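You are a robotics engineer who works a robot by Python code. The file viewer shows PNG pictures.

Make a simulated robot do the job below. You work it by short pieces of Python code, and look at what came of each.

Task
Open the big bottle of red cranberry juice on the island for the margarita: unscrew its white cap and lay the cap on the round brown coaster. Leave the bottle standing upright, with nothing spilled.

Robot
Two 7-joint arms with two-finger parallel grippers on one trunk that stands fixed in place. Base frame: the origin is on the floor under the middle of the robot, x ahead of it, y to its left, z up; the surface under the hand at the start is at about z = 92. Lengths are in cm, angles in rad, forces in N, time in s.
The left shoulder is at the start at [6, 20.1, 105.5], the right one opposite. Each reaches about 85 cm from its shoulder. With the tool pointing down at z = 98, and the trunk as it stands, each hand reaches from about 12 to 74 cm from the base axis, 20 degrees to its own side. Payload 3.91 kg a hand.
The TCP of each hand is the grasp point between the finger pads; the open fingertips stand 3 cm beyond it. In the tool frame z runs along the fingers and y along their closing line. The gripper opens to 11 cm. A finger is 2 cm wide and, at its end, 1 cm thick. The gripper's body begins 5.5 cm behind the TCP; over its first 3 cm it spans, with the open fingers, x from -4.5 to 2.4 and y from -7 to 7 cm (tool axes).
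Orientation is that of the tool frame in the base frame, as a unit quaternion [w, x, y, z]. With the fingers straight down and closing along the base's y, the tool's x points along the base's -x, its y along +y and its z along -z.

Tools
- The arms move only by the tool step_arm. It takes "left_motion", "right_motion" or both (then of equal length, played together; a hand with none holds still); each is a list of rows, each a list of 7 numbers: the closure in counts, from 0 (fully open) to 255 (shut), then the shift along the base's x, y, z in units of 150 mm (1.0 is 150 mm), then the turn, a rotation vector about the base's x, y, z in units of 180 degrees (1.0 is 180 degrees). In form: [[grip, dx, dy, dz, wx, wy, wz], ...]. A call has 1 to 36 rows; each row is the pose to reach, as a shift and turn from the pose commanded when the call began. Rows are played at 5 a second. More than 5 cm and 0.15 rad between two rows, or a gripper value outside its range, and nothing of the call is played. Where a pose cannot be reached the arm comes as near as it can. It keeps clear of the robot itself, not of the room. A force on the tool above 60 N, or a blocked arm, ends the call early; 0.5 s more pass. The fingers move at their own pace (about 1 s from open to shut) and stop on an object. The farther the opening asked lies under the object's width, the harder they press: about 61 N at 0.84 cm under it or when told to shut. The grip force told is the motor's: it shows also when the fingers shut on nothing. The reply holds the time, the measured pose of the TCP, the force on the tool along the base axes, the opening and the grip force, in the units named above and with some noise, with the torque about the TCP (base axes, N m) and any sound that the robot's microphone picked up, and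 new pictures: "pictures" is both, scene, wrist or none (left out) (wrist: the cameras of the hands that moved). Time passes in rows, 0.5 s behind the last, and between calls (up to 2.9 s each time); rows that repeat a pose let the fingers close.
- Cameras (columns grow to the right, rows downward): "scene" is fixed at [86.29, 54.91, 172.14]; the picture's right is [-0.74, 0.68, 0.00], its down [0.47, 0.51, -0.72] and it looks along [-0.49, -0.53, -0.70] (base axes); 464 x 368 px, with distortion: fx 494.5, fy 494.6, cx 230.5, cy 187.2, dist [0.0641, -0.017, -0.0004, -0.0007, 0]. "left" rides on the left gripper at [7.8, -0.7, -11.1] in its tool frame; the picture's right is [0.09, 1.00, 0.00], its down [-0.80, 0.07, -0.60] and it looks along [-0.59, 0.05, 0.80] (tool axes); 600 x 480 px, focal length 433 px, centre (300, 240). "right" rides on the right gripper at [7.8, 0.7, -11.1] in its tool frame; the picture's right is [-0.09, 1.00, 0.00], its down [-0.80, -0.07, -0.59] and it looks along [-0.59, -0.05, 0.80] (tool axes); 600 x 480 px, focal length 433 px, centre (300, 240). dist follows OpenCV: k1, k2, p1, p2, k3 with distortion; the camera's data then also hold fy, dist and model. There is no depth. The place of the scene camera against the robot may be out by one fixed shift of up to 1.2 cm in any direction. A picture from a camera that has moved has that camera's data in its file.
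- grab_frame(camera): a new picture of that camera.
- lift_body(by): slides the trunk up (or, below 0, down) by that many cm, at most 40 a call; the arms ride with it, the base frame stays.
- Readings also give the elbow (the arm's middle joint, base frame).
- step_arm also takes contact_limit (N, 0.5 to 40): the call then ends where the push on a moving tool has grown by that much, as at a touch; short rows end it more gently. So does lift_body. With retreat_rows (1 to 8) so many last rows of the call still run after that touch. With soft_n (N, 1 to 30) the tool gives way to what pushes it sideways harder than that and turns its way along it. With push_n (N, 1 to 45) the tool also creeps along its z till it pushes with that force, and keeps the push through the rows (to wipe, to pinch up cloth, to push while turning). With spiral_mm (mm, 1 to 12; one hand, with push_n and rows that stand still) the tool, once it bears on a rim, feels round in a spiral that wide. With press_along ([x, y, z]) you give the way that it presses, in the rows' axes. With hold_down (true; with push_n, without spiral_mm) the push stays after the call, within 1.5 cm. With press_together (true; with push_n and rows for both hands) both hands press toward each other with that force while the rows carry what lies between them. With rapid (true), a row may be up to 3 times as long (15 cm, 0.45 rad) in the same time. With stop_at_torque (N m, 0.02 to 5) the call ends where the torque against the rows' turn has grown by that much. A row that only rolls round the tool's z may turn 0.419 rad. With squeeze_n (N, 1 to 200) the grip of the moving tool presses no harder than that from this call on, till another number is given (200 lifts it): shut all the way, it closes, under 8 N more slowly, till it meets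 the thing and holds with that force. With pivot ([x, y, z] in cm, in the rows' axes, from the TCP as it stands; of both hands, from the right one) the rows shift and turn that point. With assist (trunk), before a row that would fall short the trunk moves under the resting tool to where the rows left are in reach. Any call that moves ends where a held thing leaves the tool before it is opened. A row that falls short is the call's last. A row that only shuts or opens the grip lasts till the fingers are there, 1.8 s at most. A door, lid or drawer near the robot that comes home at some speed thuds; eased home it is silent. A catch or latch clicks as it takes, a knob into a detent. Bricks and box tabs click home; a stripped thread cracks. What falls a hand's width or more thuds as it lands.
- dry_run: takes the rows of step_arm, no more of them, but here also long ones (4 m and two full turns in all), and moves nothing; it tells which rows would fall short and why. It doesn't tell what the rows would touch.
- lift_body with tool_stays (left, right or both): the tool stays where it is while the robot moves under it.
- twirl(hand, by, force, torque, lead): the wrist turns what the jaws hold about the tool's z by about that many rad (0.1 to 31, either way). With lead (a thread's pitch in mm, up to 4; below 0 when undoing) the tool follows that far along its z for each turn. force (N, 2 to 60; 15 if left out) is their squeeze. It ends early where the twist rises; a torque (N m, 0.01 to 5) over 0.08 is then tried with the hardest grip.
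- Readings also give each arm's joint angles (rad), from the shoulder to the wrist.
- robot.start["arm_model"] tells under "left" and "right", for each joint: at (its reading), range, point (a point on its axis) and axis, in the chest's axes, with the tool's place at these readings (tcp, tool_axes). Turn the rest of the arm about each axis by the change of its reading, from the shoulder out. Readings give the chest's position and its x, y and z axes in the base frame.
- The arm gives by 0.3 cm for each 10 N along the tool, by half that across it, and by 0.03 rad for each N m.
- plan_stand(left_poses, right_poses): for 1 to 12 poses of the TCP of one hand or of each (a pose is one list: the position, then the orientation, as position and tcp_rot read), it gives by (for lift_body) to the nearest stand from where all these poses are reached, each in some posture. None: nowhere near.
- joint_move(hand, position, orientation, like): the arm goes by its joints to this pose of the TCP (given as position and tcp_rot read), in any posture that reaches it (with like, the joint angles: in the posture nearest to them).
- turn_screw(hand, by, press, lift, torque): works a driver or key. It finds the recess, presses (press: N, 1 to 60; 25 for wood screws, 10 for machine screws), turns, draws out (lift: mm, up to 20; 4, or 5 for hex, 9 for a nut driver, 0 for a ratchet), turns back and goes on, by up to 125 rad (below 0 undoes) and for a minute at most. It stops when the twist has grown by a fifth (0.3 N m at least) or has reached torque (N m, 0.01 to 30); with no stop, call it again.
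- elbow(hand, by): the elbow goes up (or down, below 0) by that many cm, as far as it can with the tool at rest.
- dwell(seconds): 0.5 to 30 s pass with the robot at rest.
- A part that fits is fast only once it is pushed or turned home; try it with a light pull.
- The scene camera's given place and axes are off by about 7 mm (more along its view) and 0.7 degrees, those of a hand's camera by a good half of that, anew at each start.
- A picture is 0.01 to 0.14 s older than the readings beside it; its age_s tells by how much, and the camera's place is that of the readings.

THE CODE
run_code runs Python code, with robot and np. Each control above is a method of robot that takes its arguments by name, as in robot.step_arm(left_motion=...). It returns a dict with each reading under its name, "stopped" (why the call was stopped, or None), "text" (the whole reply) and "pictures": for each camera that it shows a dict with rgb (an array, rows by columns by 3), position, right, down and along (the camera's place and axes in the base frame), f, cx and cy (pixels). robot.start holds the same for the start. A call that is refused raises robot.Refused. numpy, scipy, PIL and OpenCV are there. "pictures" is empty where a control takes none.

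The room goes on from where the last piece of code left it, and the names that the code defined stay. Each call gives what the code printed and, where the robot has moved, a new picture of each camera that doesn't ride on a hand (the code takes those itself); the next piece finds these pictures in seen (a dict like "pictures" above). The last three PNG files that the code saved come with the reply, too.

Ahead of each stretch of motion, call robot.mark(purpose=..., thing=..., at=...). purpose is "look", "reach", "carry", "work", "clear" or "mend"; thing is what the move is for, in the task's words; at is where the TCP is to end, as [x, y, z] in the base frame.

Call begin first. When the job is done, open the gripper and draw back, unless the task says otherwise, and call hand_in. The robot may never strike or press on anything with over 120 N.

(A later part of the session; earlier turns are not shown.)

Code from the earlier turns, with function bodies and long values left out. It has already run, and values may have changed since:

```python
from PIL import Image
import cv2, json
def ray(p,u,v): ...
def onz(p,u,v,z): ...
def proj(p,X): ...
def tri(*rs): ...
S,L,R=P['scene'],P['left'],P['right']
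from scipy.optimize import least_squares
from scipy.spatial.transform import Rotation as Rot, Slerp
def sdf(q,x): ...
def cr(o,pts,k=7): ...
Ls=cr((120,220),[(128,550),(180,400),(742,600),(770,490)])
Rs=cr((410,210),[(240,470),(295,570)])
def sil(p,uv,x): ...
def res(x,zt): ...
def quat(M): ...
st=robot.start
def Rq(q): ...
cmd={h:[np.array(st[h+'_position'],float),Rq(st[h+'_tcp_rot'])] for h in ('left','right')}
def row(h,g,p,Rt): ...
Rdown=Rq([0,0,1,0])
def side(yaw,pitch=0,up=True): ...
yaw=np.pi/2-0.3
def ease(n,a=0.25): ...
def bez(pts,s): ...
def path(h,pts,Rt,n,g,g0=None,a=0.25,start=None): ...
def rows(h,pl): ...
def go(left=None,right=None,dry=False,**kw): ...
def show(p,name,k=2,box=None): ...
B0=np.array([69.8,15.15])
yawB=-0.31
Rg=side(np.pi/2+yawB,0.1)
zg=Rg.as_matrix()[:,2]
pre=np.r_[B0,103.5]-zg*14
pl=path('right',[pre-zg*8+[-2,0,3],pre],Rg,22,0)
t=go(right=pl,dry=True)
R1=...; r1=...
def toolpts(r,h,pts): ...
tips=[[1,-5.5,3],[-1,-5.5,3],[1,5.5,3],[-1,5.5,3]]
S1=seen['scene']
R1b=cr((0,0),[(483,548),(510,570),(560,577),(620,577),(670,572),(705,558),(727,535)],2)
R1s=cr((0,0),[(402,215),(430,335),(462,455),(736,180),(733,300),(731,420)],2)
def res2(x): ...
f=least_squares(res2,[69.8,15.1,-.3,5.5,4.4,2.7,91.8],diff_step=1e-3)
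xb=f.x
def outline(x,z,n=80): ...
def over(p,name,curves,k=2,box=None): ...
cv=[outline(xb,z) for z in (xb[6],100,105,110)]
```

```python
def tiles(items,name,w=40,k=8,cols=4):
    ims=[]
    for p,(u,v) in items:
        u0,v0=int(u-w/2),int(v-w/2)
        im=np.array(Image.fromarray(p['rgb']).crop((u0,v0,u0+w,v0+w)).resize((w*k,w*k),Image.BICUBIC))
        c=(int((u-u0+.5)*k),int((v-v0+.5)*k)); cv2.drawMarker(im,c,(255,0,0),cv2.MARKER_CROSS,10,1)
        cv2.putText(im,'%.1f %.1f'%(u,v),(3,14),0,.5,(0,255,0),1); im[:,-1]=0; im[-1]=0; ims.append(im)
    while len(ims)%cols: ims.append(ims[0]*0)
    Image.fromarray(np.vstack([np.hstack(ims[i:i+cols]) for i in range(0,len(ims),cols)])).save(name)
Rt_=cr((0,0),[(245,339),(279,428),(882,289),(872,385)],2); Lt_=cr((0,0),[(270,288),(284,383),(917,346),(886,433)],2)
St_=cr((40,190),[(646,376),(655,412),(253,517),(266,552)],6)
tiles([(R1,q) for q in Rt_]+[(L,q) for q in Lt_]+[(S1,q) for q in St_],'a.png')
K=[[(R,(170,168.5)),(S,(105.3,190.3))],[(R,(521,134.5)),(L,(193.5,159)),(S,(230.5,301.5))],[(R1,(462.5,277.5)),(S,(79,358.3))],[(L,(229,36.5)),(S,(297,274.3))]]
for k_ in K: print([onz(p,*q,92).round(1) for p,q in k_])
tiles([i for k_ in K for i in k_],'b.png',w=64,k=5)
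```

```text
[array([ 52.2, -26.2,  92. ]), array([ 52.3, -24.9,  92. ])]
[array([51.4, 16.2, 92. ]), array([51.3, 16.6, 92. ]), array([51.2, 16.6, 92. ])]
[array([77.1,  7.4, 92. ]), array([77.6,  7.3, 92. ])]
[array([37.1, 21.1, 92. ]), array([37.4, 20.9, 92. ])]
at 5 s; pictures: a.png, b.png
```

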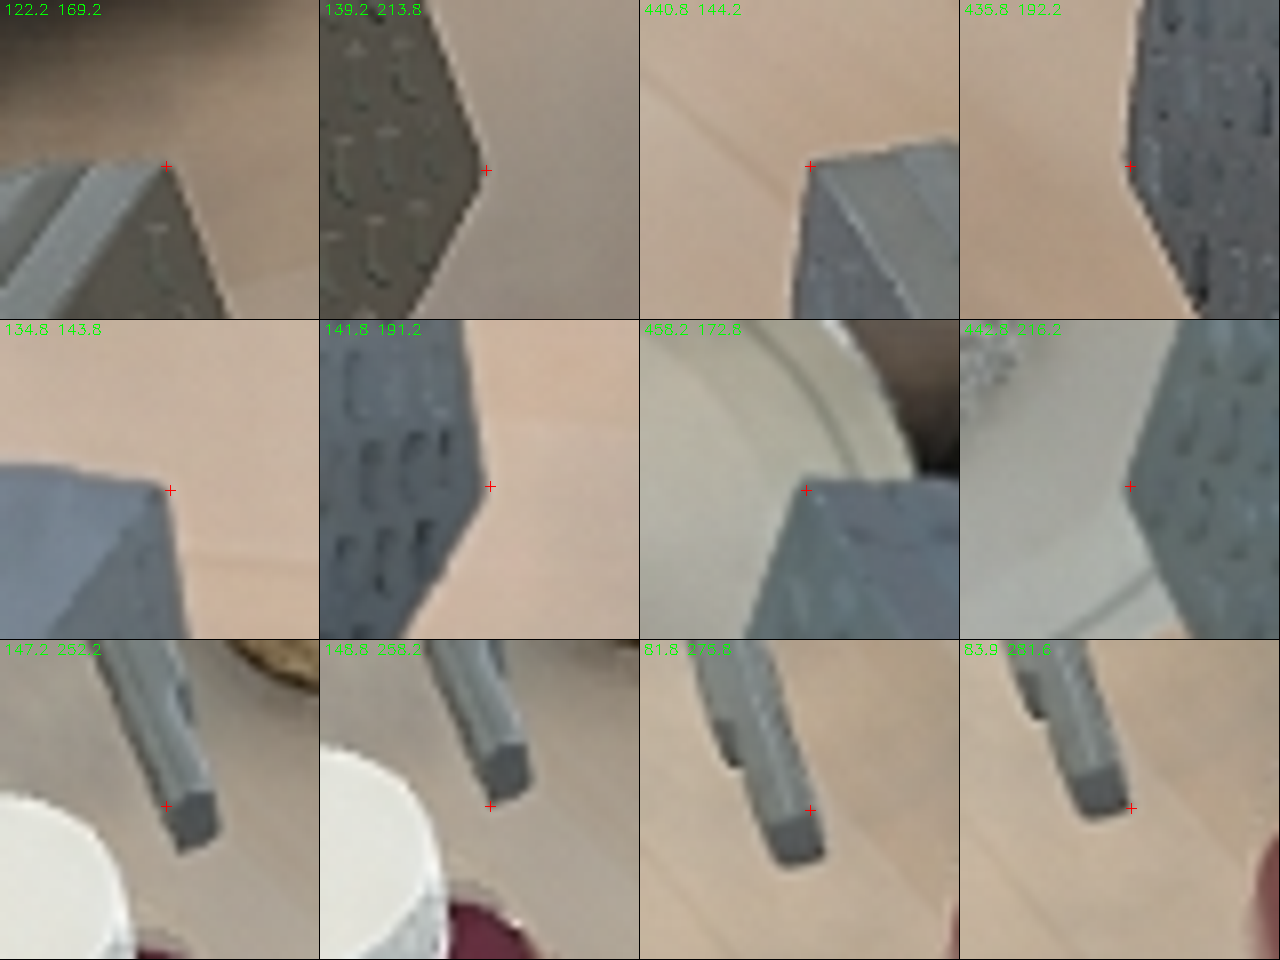

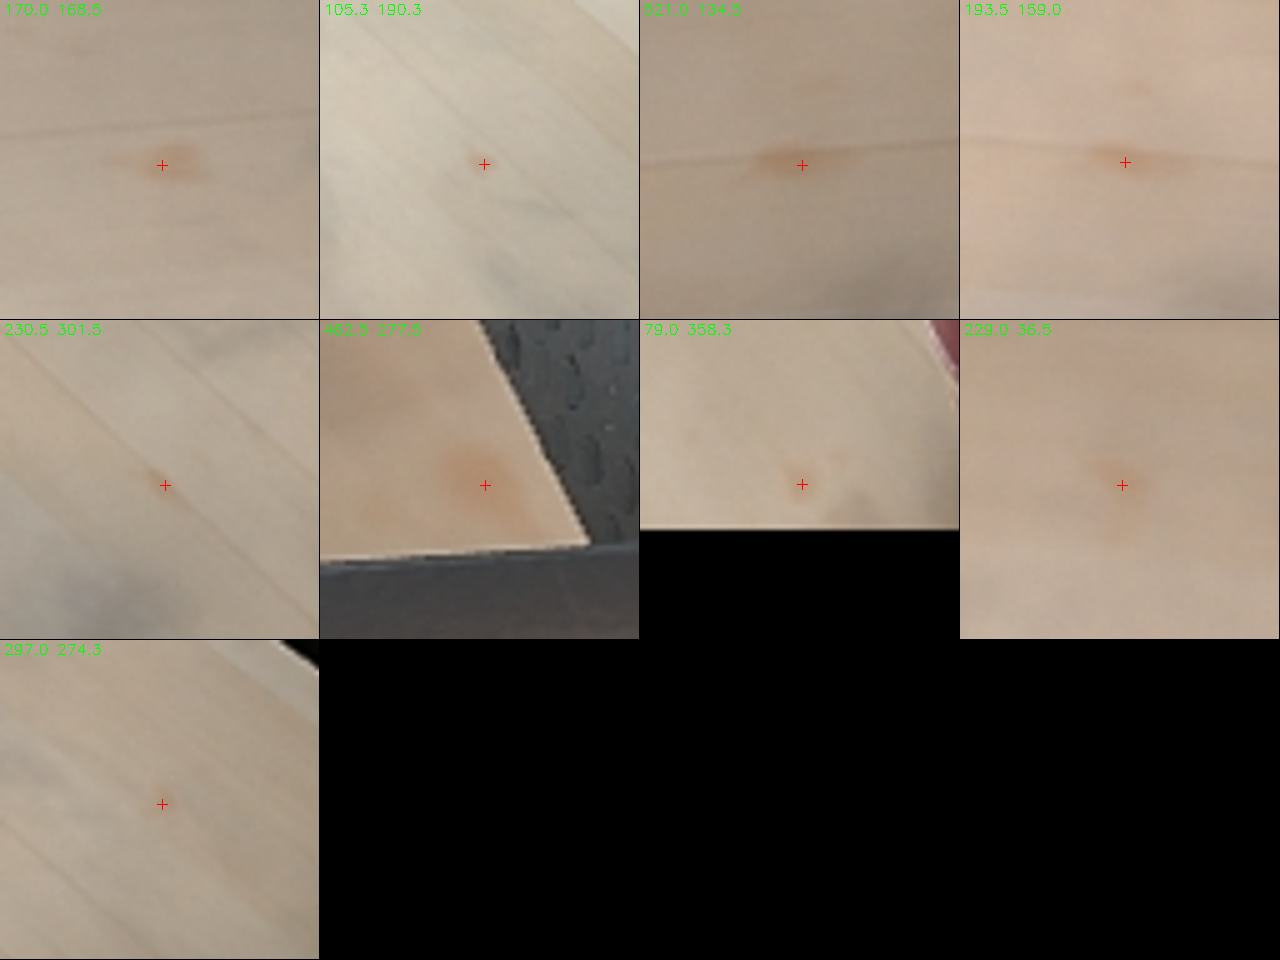

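```python
def adj(p,e):
    M=np.stack([p['right'],p['down'],p['along']],1); M2=M@Rot.from_rotvec(e[3:6]).as_matrix()
    q=dict(p); q['position']=np.array(p['position'])+M@e[:3]; q['right'],q['down'],q['along']=M2.T; return q
def sse(q,x):
    cx,cy,yaw,a,b,n=x[:6];c,s=np.cos(yaw),np.sin(yaw);q=np.atleast_2d(q);dx=q[:,0]-cx;dy=q[:,1]-cy
    u=np.abs(c*dx+s*dy);v=np.abs(-s*dx+c*dy);rho=((u/b)**n+(v/a)**n)**(1/n)
    return (rho-1)*5
def sil2(p,uv,x):
    o,d=ray(p,*uv);t0=(np.array(x[:2])-o[:2])@d[:2]/(d[:2]@d[:2]); t=t0+np.linspace(-12,12,300); return sse(o+t[:,None]*d,x).min()
R1top=cr((140,0),[(245,402),(290,428),(380,441),(500,440),(620,435),(740,418),(830,388),(885,355)],4)
R1bot=cr((140,0),[(385,965),(440,993),(520,1007),(620,1009),(720,1005),(800,992),(860,965),(890,935)],4)
R1s=cr((140,0),[(245,440),(300,660),(358,890),(912,400),(906,650),(900,860)],4)
Lbot=cr((120,220),[(240,310),(280,275),(340,265),(420,277),(520,308),(620,350),(700,398),(745,450)])
Rbot=cr((410,210),[(382,290),(330,350),(285,420),(267,470)])
Stop=cr((70,230),[(315,865),(350,885),(400,890),(480,875),(570,842),(650,795),(690,750)])
Scap=cr((70,230),[(245,275),(265,215),(320,165),(390,147),(455,165),(500,210),(510,250),(480,305),(420,345),(350,357),(290,343),(255,310)])
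Kk=[[('R',(171.5,168)),('S',(104.8,190))],[('R',(519,134)),('L',(193,158.7)),('S',(230,301))],[('R1',(461,276.5)),('S',(79,358.3))],[('L',(229,35.5)),('S',(297,274))]]
def cams(x): return dict(S=adj(S,x[0:6]),L=adj(L,x[6:12]),R=adj(R,x[12:18]),R1=adj(R1,x[12:18]))
def res3(x,parts=False):
    C=cams(x); bx=x[18:24]; zt,zl0,zl1,zc,rc,fw,fy,fz=x[24:32]; o={}
    o['prior']=np.r_[x[0:3]/.8,x[3:6]/.012,x[6:9]/.4,x[9:12]/.007,x[12:15]/.4,x[15:18]/.007,(zt-92)/.5,(fw-1)/.1,(fy-5.5)/.1,(fz-3)/.2]
    tp=[[fw,-fy,fz],[-fw,-fy,fz],[fw,fy,fz],[-fw,fy,fz]]
    o['tips']=np.r_[(proj(C['R1'],toolpts(r1,'right',tp))-Rt_).ravel()/1.5,(proj(C['L'],toolpts(st,'left',tp))-Lt_).ravel()/1.5,(proj(C['S'],toolpts(r1,'right',tp))-St_).ravel()]
    e=[]
    for k_,z in [(k_,zt) for k_ in Kk]+[([('S',(175.3,221)),('R',(322.5,108))],zt+.5)]:
        X=np.array([onz(C[c],*q,z)[:2] for c,q in k_]); e+=list((X-X.mean(0)).ravel()/.15)
    o['knots']=np.array(e)
    o['label']=np.array([sse(onz(C[c],*q,z),bx)[0]/s for c,qs,z,s in [('R1',R1top,zl1,.08),('R1',R1bot,zl0,.08),('L',Lbot,zl0,.12),('R',Rbot,zl0,.12),('S',Stop,zl1,.15)] for q in qs])
    o['sil']=np.array([sil2(C[c],q,bx)/s for c,qs,s in [('R1',R1s,.06),('L',Ls,.15),('R',Rs[1:],.15)] for q in qs])
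    o['cap']=np.array([(np.linalg.norm(onz(C['S'],*q,zc)[:2]-bx[:2])-rc)/.1 for q in Scap])
    return o if parts else np.concatenate(list(o.values()))
x0=np.r_[np.zeros(18),69.6,15.1,-.35,5.6,4.4,3.5,92,95,105,118,2.5,1,5.5,3]
f=least_squares(res3,x0,x_scale='jac'); X3=f.x; sd=np.sqrt(np.diag(np.linalg.inv(f.jac.T@f.jac)))
np.set_printoptions(suppress=True,linewidth=150)
print(X3[:18].reshape(3,6).round(3));print(X3[18:].round(2));print(sd[18:].round(2))
for k_,v in res3(X3,True).items(): print(k_,v.round(1))
```

```text
[[-0.298  0.056 -0.711  0.001  0.005  0.003]
 [ 0.03  -0.071  0.464 -0.001  0.001 -0.006]
 [ 0.872  0.054  0.317  0.     0.    -0.003]]
[ 69.72  15.45  -0.41   5.47   4.53   3.33  92.02  95.32 104.63 118.59   2.48   0.94   5.61   2.91]
[0.07 0.13 0.02 0.06 0.05 0.13 0.13 0.12 0.07 0.19 0.03 0.02 0.05 0.12]
prior [-0.4  0.1 -0.9  0.1  0.4  0.2  0.1 -0.2  1.2 -0.1  0.1 -0.8  2.2  0.1  0.8  0.   0.1 -0.4  0.  -0.6  1.1 -0.4]
tips [ 0.4  0.3 -0.1  0.1  0.2 -0.  -0.1 -0.3  0.2 -0.1  0.1  0.3 -0.1 -0.4 -0.1  0.2  0.3 -0.  -0.3 -0.  -0.2 -0.1 -0.3 -0.1]
knots [ 0.4  0.2 -0.4 -0.2  0.4  0.1  0.5  0.2 -0.9 -0.3 -0.1 -0.1  0.1  0.1 -0.2  0.1  0.2 -0.1  1.   0.2 -1.  -0.2]
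label [-0.8 -0.3  0.4  0.6  0.7 -0.4 -1.1 -0.1  0.5 -0.5 -0.3 -0.3 -0.7 -0.   1.2  2.  -0.3  0.1 -0.1  0.   0.8  0.4 -0.8 -1.2 -0.2  0.3 -0.1 -0.3  0.6
  0.4  0.   0.1 -0.4 -0.8  0.3]
sil [-0.3  0.   0.4  0.1 -0.3 -1.1 -0.3  1.1  0.4  1.2 -0. ]
cap [-0.1 -0.4  0.5  0.5 -0.8 -0.4  0.8  0.3 -0.  -0.3  0.  -0. ]
at 5 s; pictures: none, as the robot has not moved
```

```python
B0=X3[18:20].copy(); yawB=X3[20]
Rg=side(np.pi/2+yawB,0.1); Mg=Rg.as_matrix(); zg=Mg[:,2]
G0=np.r_[B0,102.4]-zg*0.95
p0,R0=cmd['right']; d=p0-G0; al=d@zg; lat=d-al*zg; rv=(Rg*R0.inv()).as_rotvec()
pl=[]
for s in ease(11,0.3):
    w=min(s/0.5,1); w=w*w*(3-2*w)
    pl.append((0,G0+al*(1-s)*zg+lat*(1-w),Rot.from_rotvec(rv*w)*R0))
t=go(right=pl,dry=True);print(t)
if 'every row' in t:
    robot.mark(purpose='reach',thing='bottle of cranberry juice',at=list(map(float,G0)))
    r=go(right=pl,pictures='wrist'); show(r['pictures']['right'],'a.png',1)
    if not r['stopped'] and np.linalg.norm(r['right_ft_force'])<4:
        r=go(right=[(255,G0,Rg)],squeeze_n=40,pictures='wrist'); show(r['pictures']['right'],'b.png',1)
```

```text
every row is in reach
time_s: 7.8
left_position: [34.68, 28.12, 129.27]
left_tcp_rot: [0.0, 0.001, 1.0, -0.001]
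left_ft_force: [-0.8, -0.3, 0.7]
left_ft_torque: [0.03, 0.05, -0.01]
left_grip_width: 11.02
left_gripper_force: 0.0
left_joint angles: [-0.038, 0.0, 0.229, 1.225, -0.37, 1.986, 0.127]
left_elbow: [5.87, 31.78, 137.3]
right_position: [69.15, 14.65, 102.58]
right_tcp_rot: [-0.366, 0.62, 0.408, 0.561]
right_ft_force: [-0.1, -0.3, 0.7]
right_ft_torque: [-0.02, 0.02, 0.0]
right_grip_width: 10.99
right_gripper_force: 0.1
right_joint angles: [-0.086, 1.239, 0.393, 0.995, 1.244, 0.581, 0.972]
right_elbow: [37.77, -21.2, 116.59]
right joints allow a turn about the tool's z of: [1.92, -5.236]
trunk travel left (down, up): [-49.9, 9.1]
chest position: [0.19, 0.1, 105.48]
chest axes: [[1.0, 0.0, -0.0021], [0.0, 1.0, -0.0007], [0.0021, 0.0007, 1.0]]
time_s: 9.2
left_position: [34.72, 28.12, 129.26]
left_tcp_rot: [0.0, 0.001, 1.0, -0.001]
left_ft_force: [-0.4, 0.1, -0.1]
left_mean force: [0.0, 0.0, -0.07]
left_ft_torque: [0.01, -0.01, 0.01]
left_grip_width: 11.02
left_gripper_force: 0.1
left_joint angles: [-0.038, 0.0, 0.229, 1.225, -0.37, 1.986, 0.127]
left_elbow: [5.87, 31.78, 137.3]
right_position: [69.38, 14.5, 102.57]
right_tcp_rot: [-0.366, 0.621, 0.407, 0.56]
right_ft_force: [4.1, 0.4, 0.5]
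right_mean force: [1.31, -0.37, 0.21]
right_ft_torque: [0.0, -0.05, -0.01]
right_grip_width: 8.92
right_gripper_force: 36.4
right_joint angles: [-0.089, 1.236, 0.389, 0.995, 1.243, 0.578, 0.981]
right_elbow: [37.86, -21.15, 117.28]
right joints allow a turn about the tool's z of: [1.92, -5.236]
trunk travel left (down, up): [-49.9, 9.1]
chest position: [0.28, 0.03, 105.6]
chest axes: [[1.0, -0.0001, -0.0025], [0.0001, 1.0, -0.0006], [0.0025, 0.0006, 1.0]]
at 9 s; pictures: scene, a.png, b.png
```

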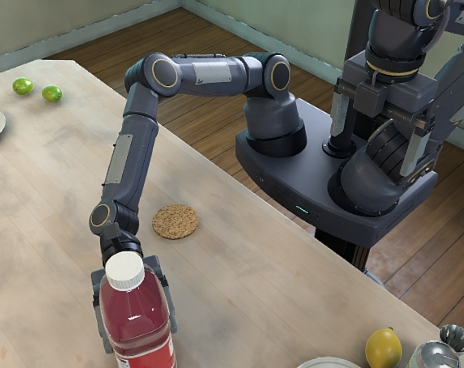

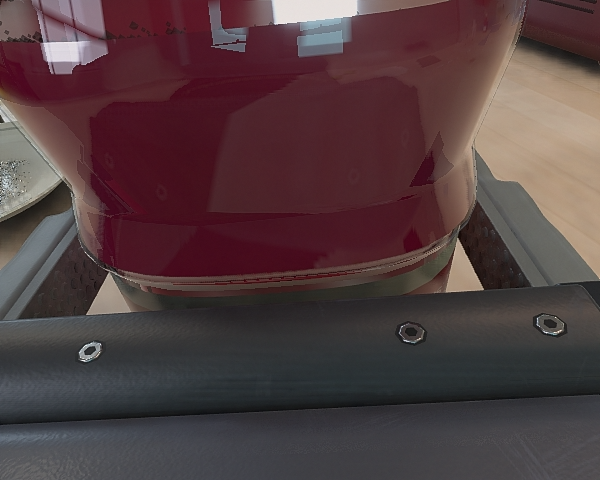

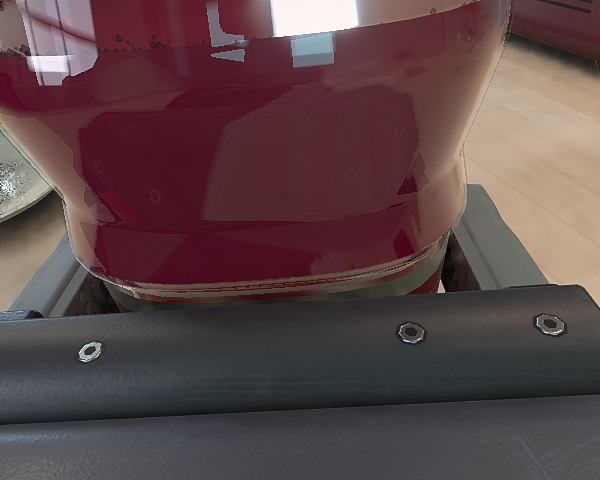

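```python
B1=np.array([53.0,15.0]); G1=G0+np.r_[B1-B0,0]
def hop(p0,p1,Rt,n,hgt,g=255):
    pl=[]
    sm=lambda w:(lambda w:w*w*(3-2*w))(np.clip(w,0,1))
    for i in range(1,n+1):
        t=i/n; s=sm((t-.12)/.70); z=hgt*(sm(t/.27)-sm((t-.62)/.38))
        pl.append((g,p0+(p1-p0)*s+[0,0,z],Rt))
    return pl
Rc=Rot.from_rotvec([0,0,-np.pi/2])*Rdown
n=20
pr=hop(G0,G1,Rg,n,2.0); pl=path('left',[np.r_[B1+[-3,2],129],np.r_[B1,125.5]],Rc,n,0)
t=go(left=pl,right=pr,dry=True);print(t)
print(go(left=[(0,np.r_[B1,125.5],Rc)]+[(0,np.r_[B1,120],Rot.from_rotvec([0,0,a])*Rc) for a in (0,1,2,3,4)],dry=True))
if 'every row' in t:
    robot.mark(purpose='carry',thing='bottle of cranberry juice',at=list(map(float,G1)))
    r=go(left=pl,right=pr,pictures='wrist'); r2=r; L2=r['pictures']['left']; show(L2,'a.png',2); show(r['pictures']['right'],'b.png',1)
```

```text
every row is in reach
every row is in reach
time_s: 14.4
left_position: [52.95, 14.91, 125.55]
left_tcp_rot: [0.001, 0.705, 0.709, -0.002]
left_ft_force: [0.6, 0.2, 0.4]
left_ft_torque: [-0.01, 0.04, -0.04]
left_grip_width: 11.02
left_gripper_force: 0.1
left_joint angles: [-0.363, 0.651, 0.059, 0.607, -0.387, 1.997, -1.295]
left_elbow: [25.23, 22.76, 133.06]
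right_position: [52.51, 14.21, 102.58]
right_tcp_rot: [-0.367, 0.622, 0.405, 0.561]
right_ft_force: [-0.6, 0.1, -11.6]
right_ft_torque: [-0.27, 0.01, 0.0]
right_grip_width: 8.92
right_gripper_force: 36.9
right_joint angles: [0.087, 0.995, 0.616, 1.775, 2.11, 0.478, -0.054]
right_elbow: [34.24, -28.88, 122.08]
left joints allow a turn about the tool's z of: [1.745, -4.538]
right joints allow a turn about the tool's z of: [4.189, -4.189]
trunk travel left (down, up): [-49.9, 9.1]
chest position: [0.33, 0.01, 105.58]
chest axes: [[1.0, 0.0, -0.003], [0.0, 1.0, -0.0004], [0.003, 0.0004, 1.0]]
at 14 s; pictures: scene, a.png, b.png
```

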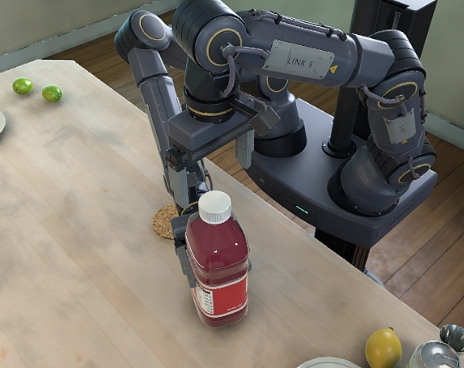

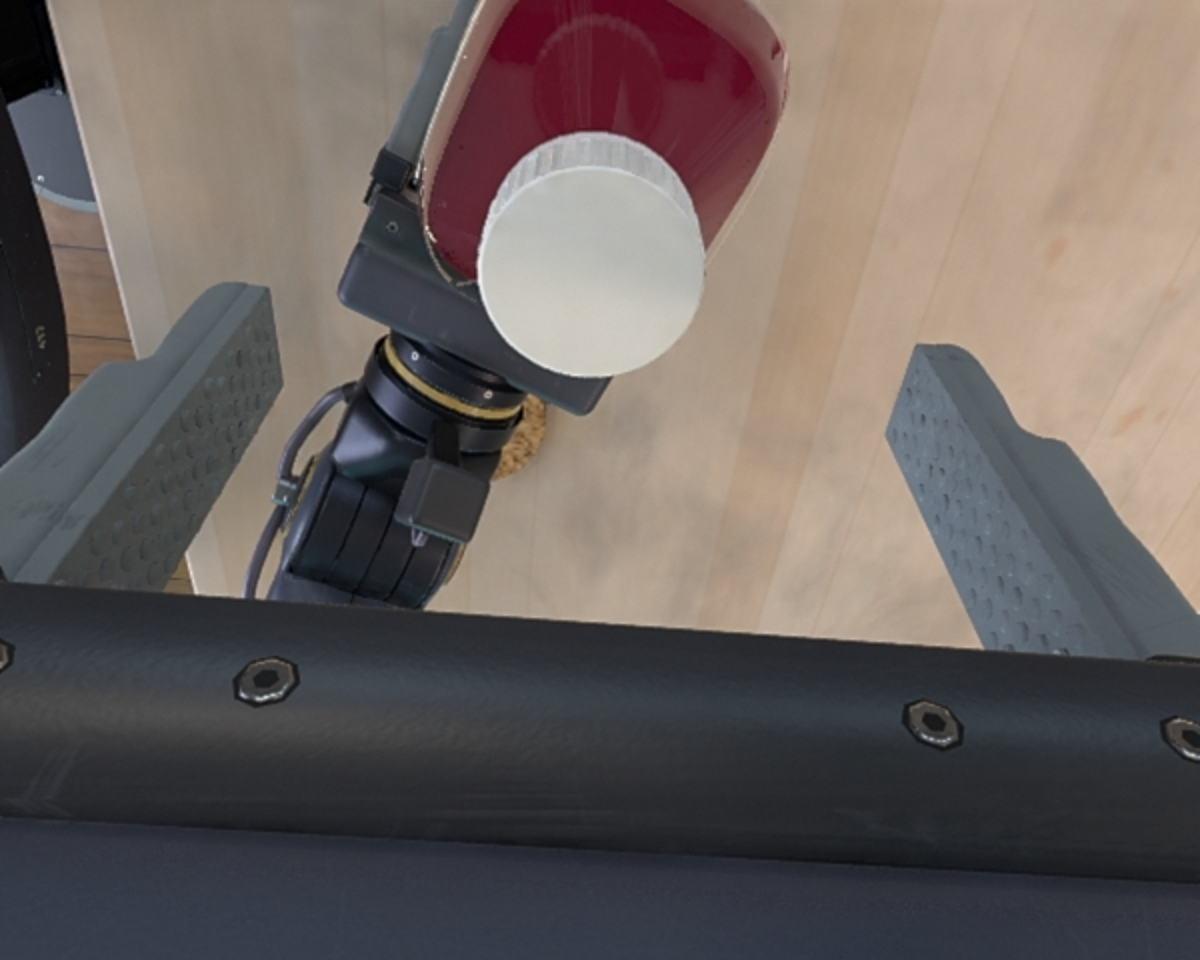

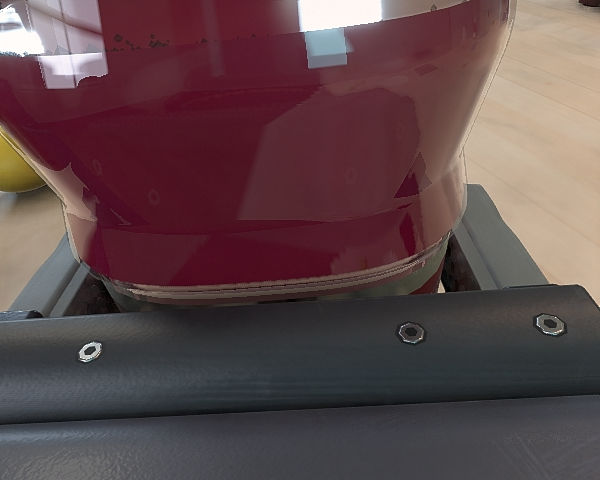

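```python
r2=robot.grab_frame(camera='left'); L2=r2['pictures']['left']; print(r2['text'])
S2=robot.grab_frame(camera='scene')['pictures']['scene']
def circ(c,rad,z,n=60):
    t=np.linspace(0,2*np.pi,n); return np.stack([c[0]+rad*np.cos(t),c[1]+rad*np.sin(t),0*t+z],1)
L2c=adj(L2,X3[6:12]);S2c=adj(S2,X3[:6])
L2cap=cr((0,0),[(478,270),(490,222),(530,182),(590,167),(650,181),(690,222),(704,272),(688,327),(645,364),(590,376),(535,362),(494,324)],2)
f=least_squares(lambda x:[np.linalg.norm(onz(L2c,*q,x[2])[:2]-x[:2])-2.48 for q in L2cap],[53,15,118.6]);print(f.x,f.fun.round(2)); cx_=f.x
for z in (118.3,118.6,118.9):
    f=least_squares(lambda x:[np.linalg.norm(onz(L2c,*q,z)[:2]-x[:2])-x[2] for q in L2cap],[53,15,2.5]);print(z,f.x)
cv=[circ(cx_,2.48,cx_[2]),circ(cx_,2.48,cx_[2]-2)]
over(L2c,'a.png',cv,6,(220,40,380,200));over(S2c,'b.png',cv,12,(180,175,260,255));show(S2,'c.png',12,(180,175,260,255))
```

```text
taken
[ 52.79840619  14.6838478  118.2400905 ] [ 0.02  0.02 -0.01 -0.04  0.01 -0.    0.01  0.02 -0.01 -0.02 -0.01  0.01]
118.3 [52.796779   14.71026785  2.47163784]
118.6 [52.78864054 14.84253832  2.43031991]
118.9 [52.78050208 14.9748088   2.38900199]
at 14 s; pictures: a.png, b.png, c.png
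```

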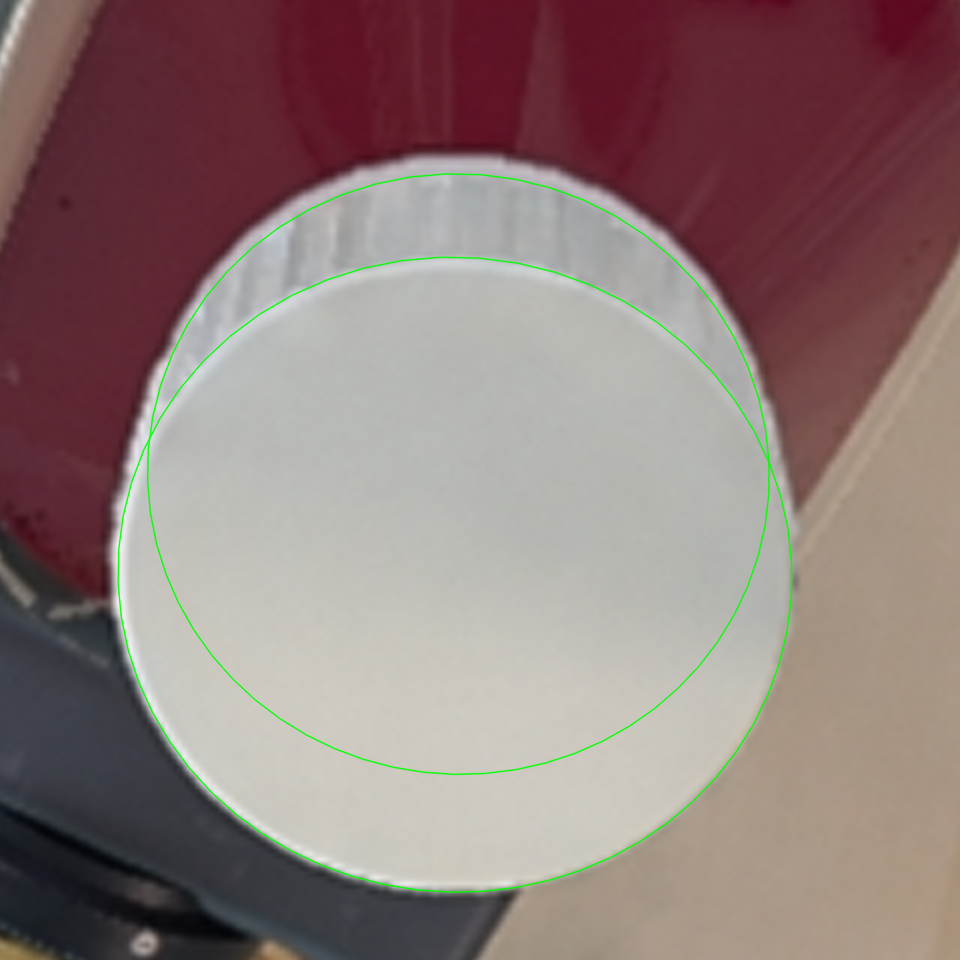

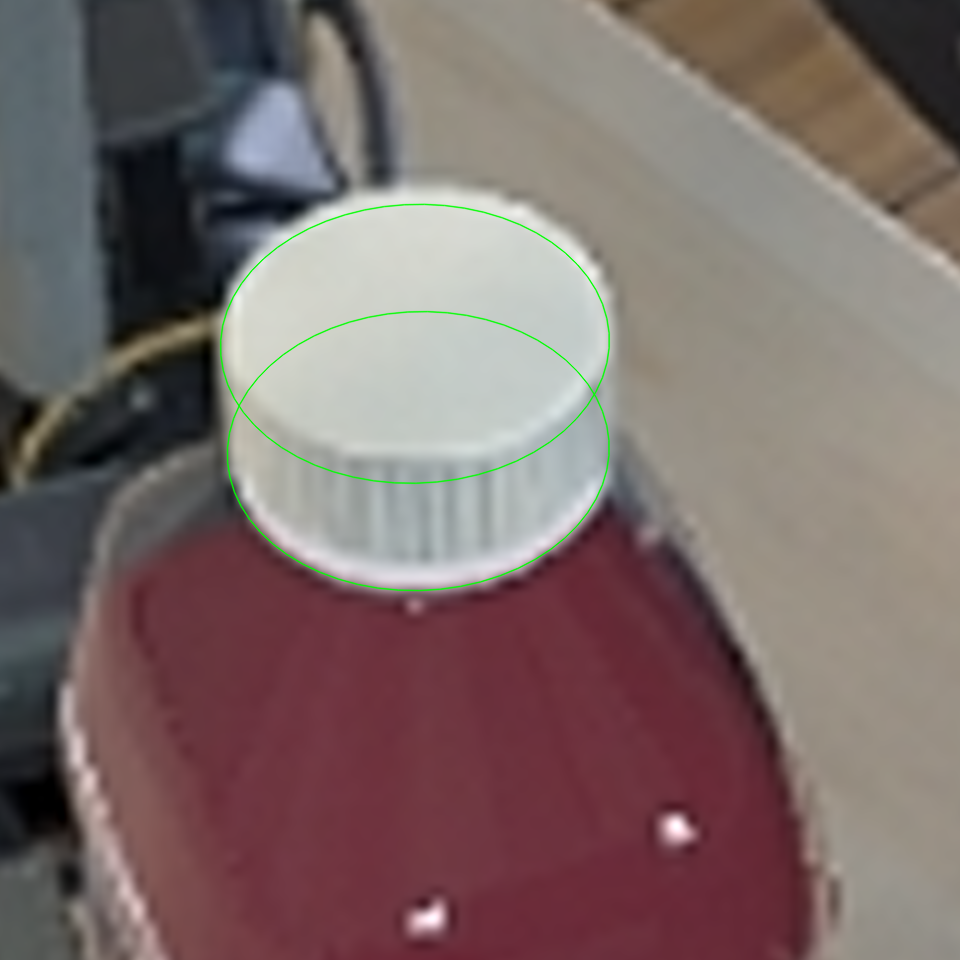

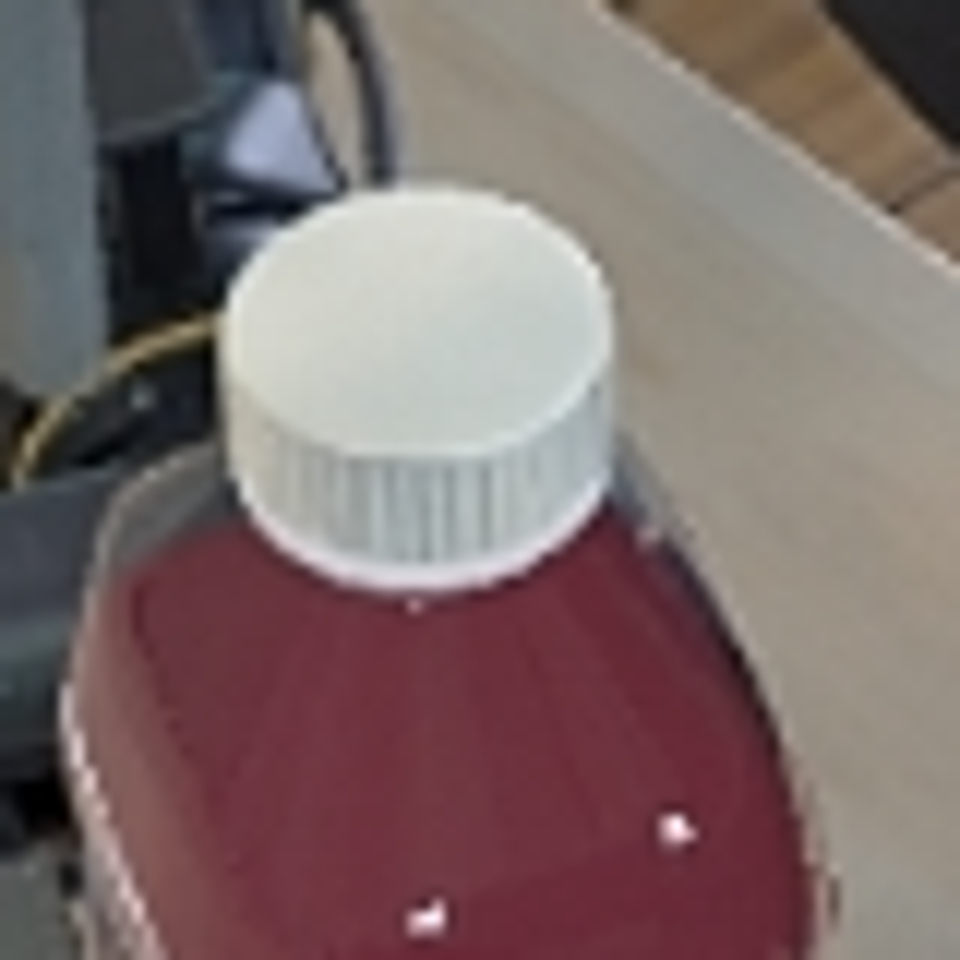

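```python
C1=np.array([52.82,14.95,119.95]); G1b=G1-[0,0,0.2]
robot.mark(purpose='reach',thing='white cap',at=list(map(float,C1)))
r3=go(left=path('left',[C1],Rc,7,95,0,a=.4),right=path('right',[G1b],Rg,7,255),pictures='wrist')
L3=robot.grab_frame(camera='left')['pictures']['left'];L3c=adj(L3,X3[6:12]); S3c=adj(robot.grab_frame(camera='scene')['pictures']['scene'],X3[:6])
print(L2['position'],L3['position'])
cv=[circ([52.79,14.89],2.42,118.7),circ([52.79,14.89],2.45,116.7)]
over(L3c,'a.png',cv,4,(160,90,440,310));over(S3c,'b.png',cv,10,(165,160,265,260))
```

```text
time_s: 16.0
left_position: [52.64, 15.02, 120.04]
left_tcp_rot: [-0.001, 0.707, 0.707, -0.001]
left_ft_force: [0.5, 0.7, 0.1]
left_ft_torque: [0.01, -0.01, -0.01]
left_grip_width: 7.02
left_gripper_force: 0.0
left_joint angles: [-0.321, 0.574, 0.065, 0.908, -0.368, 1.782, -1.25]
left_elbow: [23.24, 24.27, 134.1]
right_position: [52.49, 14.26, 102.54]
right_tcp_rot: [-0.367, 0.62, 0.407, 0.561]
right_ft_force: [0.1, 2.8, -5.2]
right_ft_torque: [-0.17, -0.09, 0.07]
right_grip_width: 8.92
right_gripper_force: 37.3
right_joint angles: [0.086, 0.998, 0.614, 1.773, 2.108, 0.483, -0.058]
right_elbow: [34.13, -28.61, 121.96]
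left joints allow a turn about the tool's z of: [1.92, -4.538]
right joints allow a turn about the tool's z of: [4.189, -4.189]
trunk travel left (down, up): [-49.9, 9.1]
chest position: [0.29, 0.02, 105.59]
chest axes: [[1.0, 0.0001, -0.0027], [-0.0001, 1.0, -0.0006], [0.0027, 0.0006, 1.0]]
[ 52.26  22.84 136.66] [ 51.94  22.75 131.22]
at 16 s; pictures: scene, a.png, b.png
```

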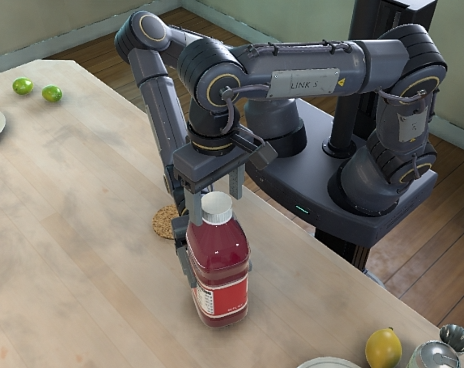

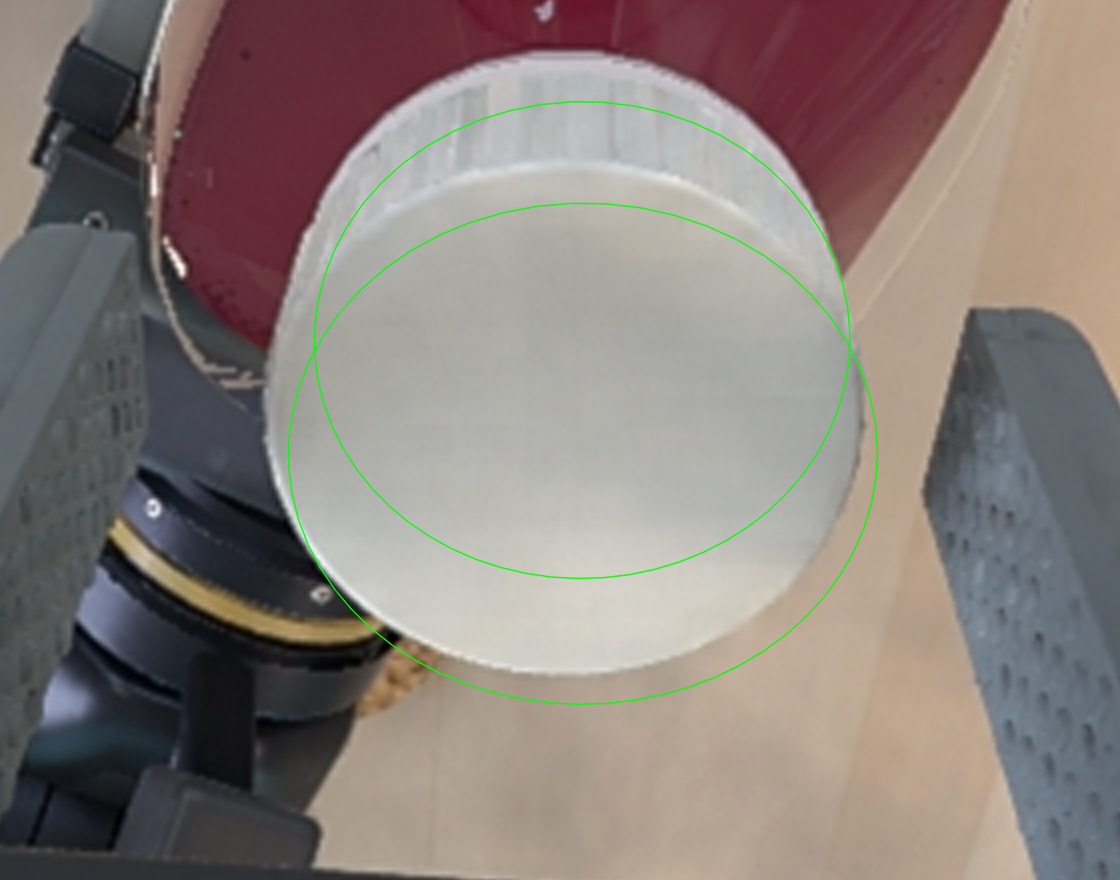

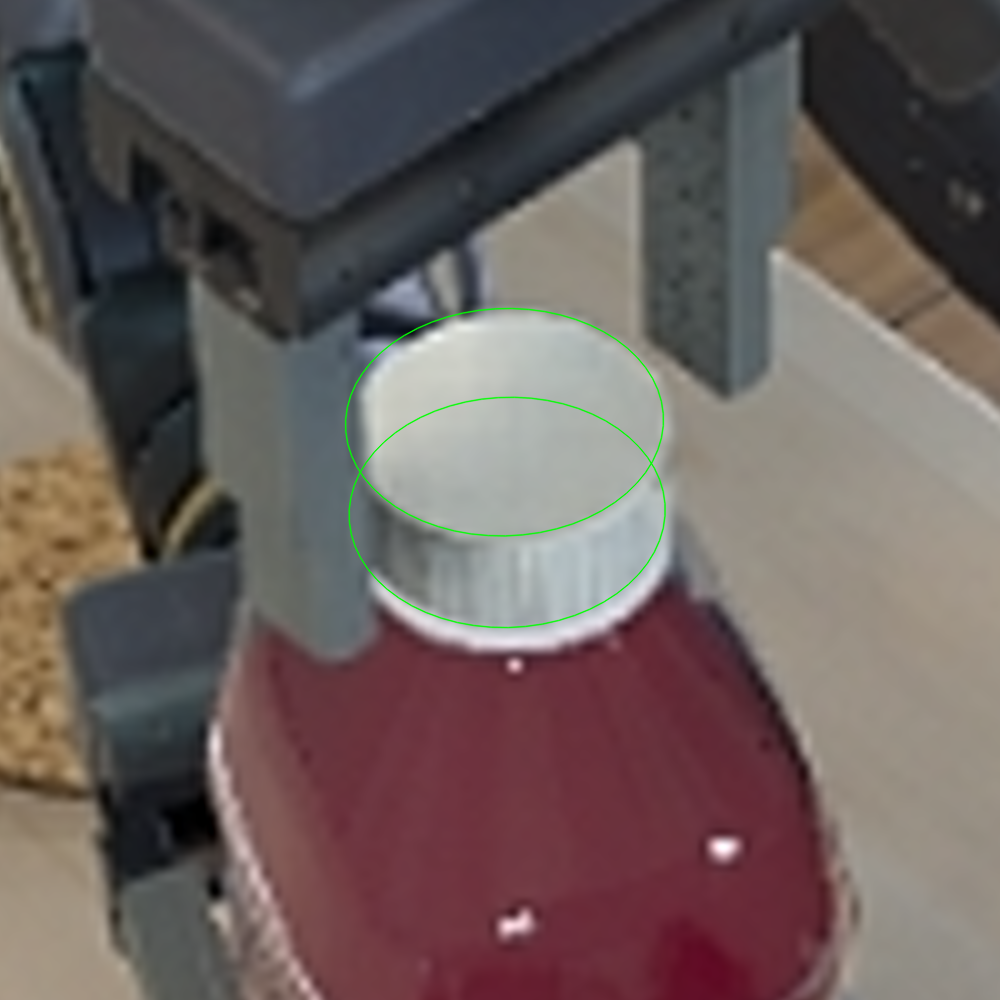

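```python
L3cap=cr((160,90),[(268,420),(300,295),(400,200),(560,157),(720,197),(825,295),(862,420),(820,555),(710,643),(565,675),(420,643),(310,550)],4)
for z in (118.4,118.7,119):
    f=least_squares(lambda x:[np.linalg.norm(onz(L3c,*q,z)[:2]-x[:2])-x[2] for q in L3cap],[53,15,2.5]);print(z,f.x,np.abs(f.fun).max())
ft=[onz(L3c,*q,120.04-2.91) for q in cr((160,90),[(137,236),(149,432),(971,309),(923,492)],4)];print(np.round(ft,2),np.mean(ft,0))
print(proj(S3c,toolpts(r3,'left',[[.94,-3.6,2.91],[-.94,-3.6,2.91]])),cr((165,160),[(728,397),(645,335)],10))
for z in (118.4,118.7,119): print(onz(S3c,*cr((165,160),[(515,429)],10)[0],z))
```

```text
118.4 [52.62815427 15.02930226  2.48192004] 0.018414060275425026
118.7 [52.61266258 15.21083375  2.421895  ] 0.017968717685018287
119 [52.5971709  15.39236524  2.36186996] 0.017523375102681538
[[ 48.88  15.96 117.13]
 [ 48.89  14.01 117.13]
 [ 56.09  15.96 117.13]
 [ 56.09  14.06 117.13]] [ 52.48742943  14.99650745 117.13      ]
[[237.60794591 200.37029497]
 [229.49295131 194.17169987]] [(237.35, 199.25), (229.05, 193.05)]
[ 52.61865383  14.93561056 118.4       ]
[ 52.80831831  15.15802271 118.7       ]
[ 52.99798278  15.38043485 119.        ]
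at 16 s; pictures: none, as the robot has not moved
```

```python
C2=C1+[0.10,0.08,-0.15]
robot.mark(purpose='work',thing='white cap',at=list(map(float,C2+[0,0,.2])))
r=go(left=[(255,C2,Rc)]*4,squeeze_n=50)
if not r['stopped'] and 4.4<r['left_grip_width']<5.3 and r['left_gripper_force']>30:
    A=4.3
    pl=[(255,C2+[0,0,0.32*A*s/(2*np.pi)],Rot.from_rotvec([0,0,A*s])*Rc) for s in ease(20,0.3)]
    rw=[[255,0,0,0.32*A*s/(2*np.pi)/15,0,0,A*s/np.pi] for s in ease(20,0.3)]
    t=robot.dry_run(left_motion=rw)['text'];print(t)
    if 'every row' in t:
        r=robot.step_arm(left_motion=rw,stop_at_torque=3.5,pictures='wrist');print(r['text']); show(r['pictures']['left'],'a.png',1)
        cmd['left']=[pl[-1][1],pl[-1][2]] if not r['stopped'] else [np.array(r['left_position']),Rq(r['left_tcp_rot'])]
```

```text
time_s: 17.4
left_position: [52.88, 14.97, 120.0]
left_tcp_rot: [-0.001, 0.708, 0.706, -0.002]
left_ft_force: [2.5, -2.5, 1.5]
left_mean force: [0.77, -0.86, 0.91]
left_ft_torque: [-0.08, 0.16, 0.01]
left_grip_width: 4.81
left_gripper_force: 48.2
left_joint angles: [-0.318, 0.578, 0.065, 0.902, -0.368, 1.784, -1.255]
left_elbow: [23.43, 24.35, 134.0]
right_position: [52.48, 14.24, 102.54]
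right_tcp_rot: [-0.366, 0.62, 0.405, 0.563]
right_ft_force: [0.1, 3.6, -2.8]
right_mean force: [0.1, 3.05, -4.59]
right_ft_torque: [-0.14, -0.15, -0.06]
right_grip_width: 8.92
right_gripper_force: 36.1
right_joint angles: [0.086, 1.0, 0.613, 1.775, 2.112, 0.487, -0.063]
right_elbow: [34.13, -28.61, 121.96]
left joints allow a turn about the tool's z of: [1.92, -4.538]
trunk travel left (down, up): [-49.9, 9.1]
chest position: [0.29, 0.0, 105.59]
chest axes: [[1.0, -0.0001, -0.0026], [0.0001, 1.0, -0.0004], [0.0026, 0.0004, 1.0]]
every row is in reach
time_s: 21.5
left_position: [52.77, 15.02, 120.26]
left_tcp_rot: [-0.003, 0.979, -0.204, 0.0]
left_ft_force: [-2.9, 0.5, 4.0]
left_ft_torque: [0.4, -0.03, -0.07]
left_grip_width: 4.81
left_gripper_force: 47.9
left_joint angles: [-0.686, 0.651, -0.726, 0.895, 0.059, 1.752, 2.806]
left_elbow: [21.98, 17.15, 135.11]
right_position: [52.46, 14.22, 102.54]
right_tcp_rot: [-0.369, 0.619, 0.407, 0.562]
right_ft_force: [0.9, 1.9, -2.6]
right_ft_torque: [-0.05, -0.11, 0.17]
right_grip_width: 8.92
right_gripper_force: 36.7
right_joint angles: [0.091, 1.002, 0.618, 1.772, 2.098, 0.483, -0.051]
right_elbow: [34.31, -28.93, 121.76]
left joints allow a turn about the tool's z of: [6.109, -0.349]
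trunk travel left (down, up): [-49.9, 9.1]
chest position: [0.19, 0.1, 105.49]
chest axes: [[1.0, 0.0001, -0.002], [-0.0001, 1.0, -0.0005], [0.002, 0.0005, 1.0]]
at 22 s; pictures: scene, a.png
```

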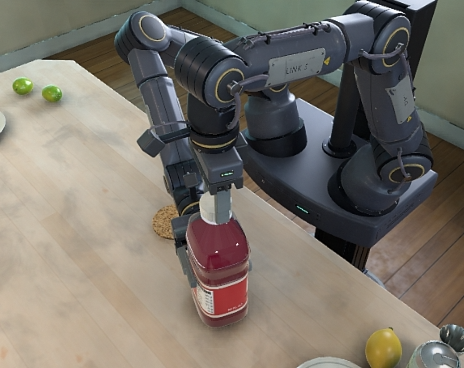

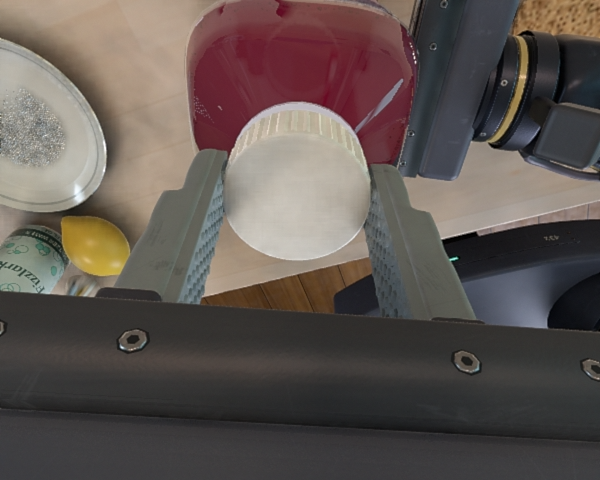

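```python
robot.mark(purpose='work',thing='white cap',at=[52.8,15.0,121.0])
r=robot.twirl(hand='left',by=-14,force=25,lead=-4,torque=1.5);print(r['text']); r4=r
L4=robot.grab_frame(camera='left')['pictures']['left'];show(L4,'a.png',1)
show(robot.grab_frame(camera='scene')['pictures']['scene'],'b.png',8,(165,160,265,260))
```

```text
time_s: 32.7
left_position: [52.8, 14.96, 120.97]
left_tcp_rot: [-0.004, 0.979, -0.203, -0.002]
left_ft_force: [0.4, -1.6, -0.6]
left_ft_torque: [-0.01, -0.02, 0.0]
left_grip_width: 4.81
left_gripper_force: 21.6
left_joint angles: [-0.668, 0.654, -0.696, 0.855, 0.044, 1.782, 2.817]
left_elbow: [22.26, 17.51, 134.88]
right_position: [52.29, 14.12, 102.67]
right_tcp_rot: [-0.367, 0.62, 0.407, 0.562]
right_ft_force: [-0.4, 1.7, -1.2]
right_ft_torque: [-0.07, -0.13, 0.24]
right_grip_width: 8.92
right_gripper_force: 36.7
right_joint angles: [0.087, 0.998, 0.614, 1.775, 2.107, 0.485, -0.058]
right_elbow: [34.3, -28.6, 121.8]
trunk travel left (down, up): [-49.9, 9.1]
chest position: [0.23, 0.07, 105.49]
chest axes: [[1.0, 0.0, -0.0024], [0.0, 1.0, -0.0002], [0.0024, 0.0002, 1.0]]
fingers rolled: -3.142
strokes: 2
stopped: it has come off its thread and is still held
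at 33 s; pictures: scene, a.png, b.png
```

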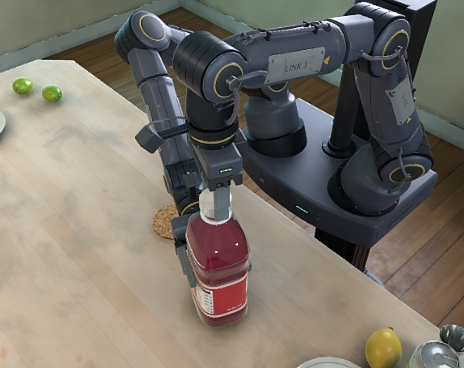

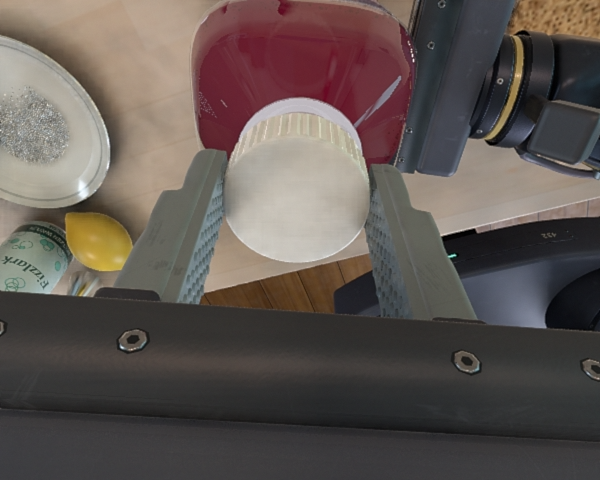

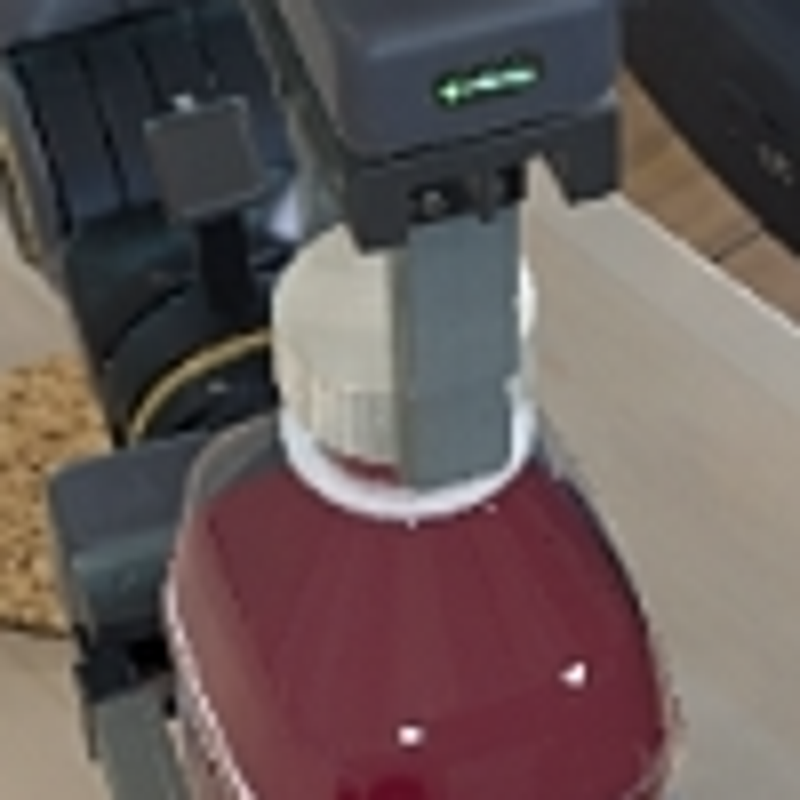

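```python
cmd['left']=[np.array([52.85,15.0,120.9]),Rot.from_rotvec([0,0,4.3])*Rc]
U=cmd['left'][0]+[0,0,3.2]
pl=path('left',[U],None,7,255,a=.45)
t=go(left=pl,dry=True);print(t)
if 'every row' in t:
    robot.mark(purpose='carry',thing='white cap',at=list(map(float,U)))
    r5=go(left=pl,pictures='wrist');L5=r5['pictures']['left'];show(L5,'a.png',2)
    S5=robot.grab_frame(camera='scene')['pictures']['scene'];show(S5,'b.png',10,(165,150,265,250))
```

```text
every row is in reach
time_s: 34.2
left_position: [52.75, 14.75, 124.2]
left_tcp_rot: [-0.004, 0.979, -0.203, -0.002]
left_ft_force: [0.3, -0.1, 0.3]
left_ft_torque: [-0.01, -0.02, -0.02]
left_grip_width: 4.78
left_gripper_force: 47.0
left_joint angles: [-0.635, 0.688, -0.688, 0.688, 0.059, 1.913, 2.813]
left_elbow: [23.22, 17.37, 134.35]
right_position: [52.3, 14.11, 102.67]
right_tcp_rot: [-0.367, 0.62, 0.407, 0.562]
right_ft_force: [-0.5, 1.2, -1.8]
right_ft_torque: [0.0, -0.23, -0.11]
right_grip_width: 8.92
right_gripper_force: 36.4
right_joint angles: [0.087, 0.998, 0.614, 1.775, 2.108, 0.485, -0.058]
right_elbow: [34.3, -28.6, 121.8]
left joints allow a turn about the tool's z of: [6.109, -0.175]
trunk travel left (down, up): [-49.9, 9.1]
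chest position: [0.24, 0.07, 105.49]
chest axes: [[1.0, 0.0, -0.0025], [0.0, 1.0, -0.0002], [0.0025, 0.0002, 1.0]]
at 34 s; pictures: scene, a.png, b.png
```

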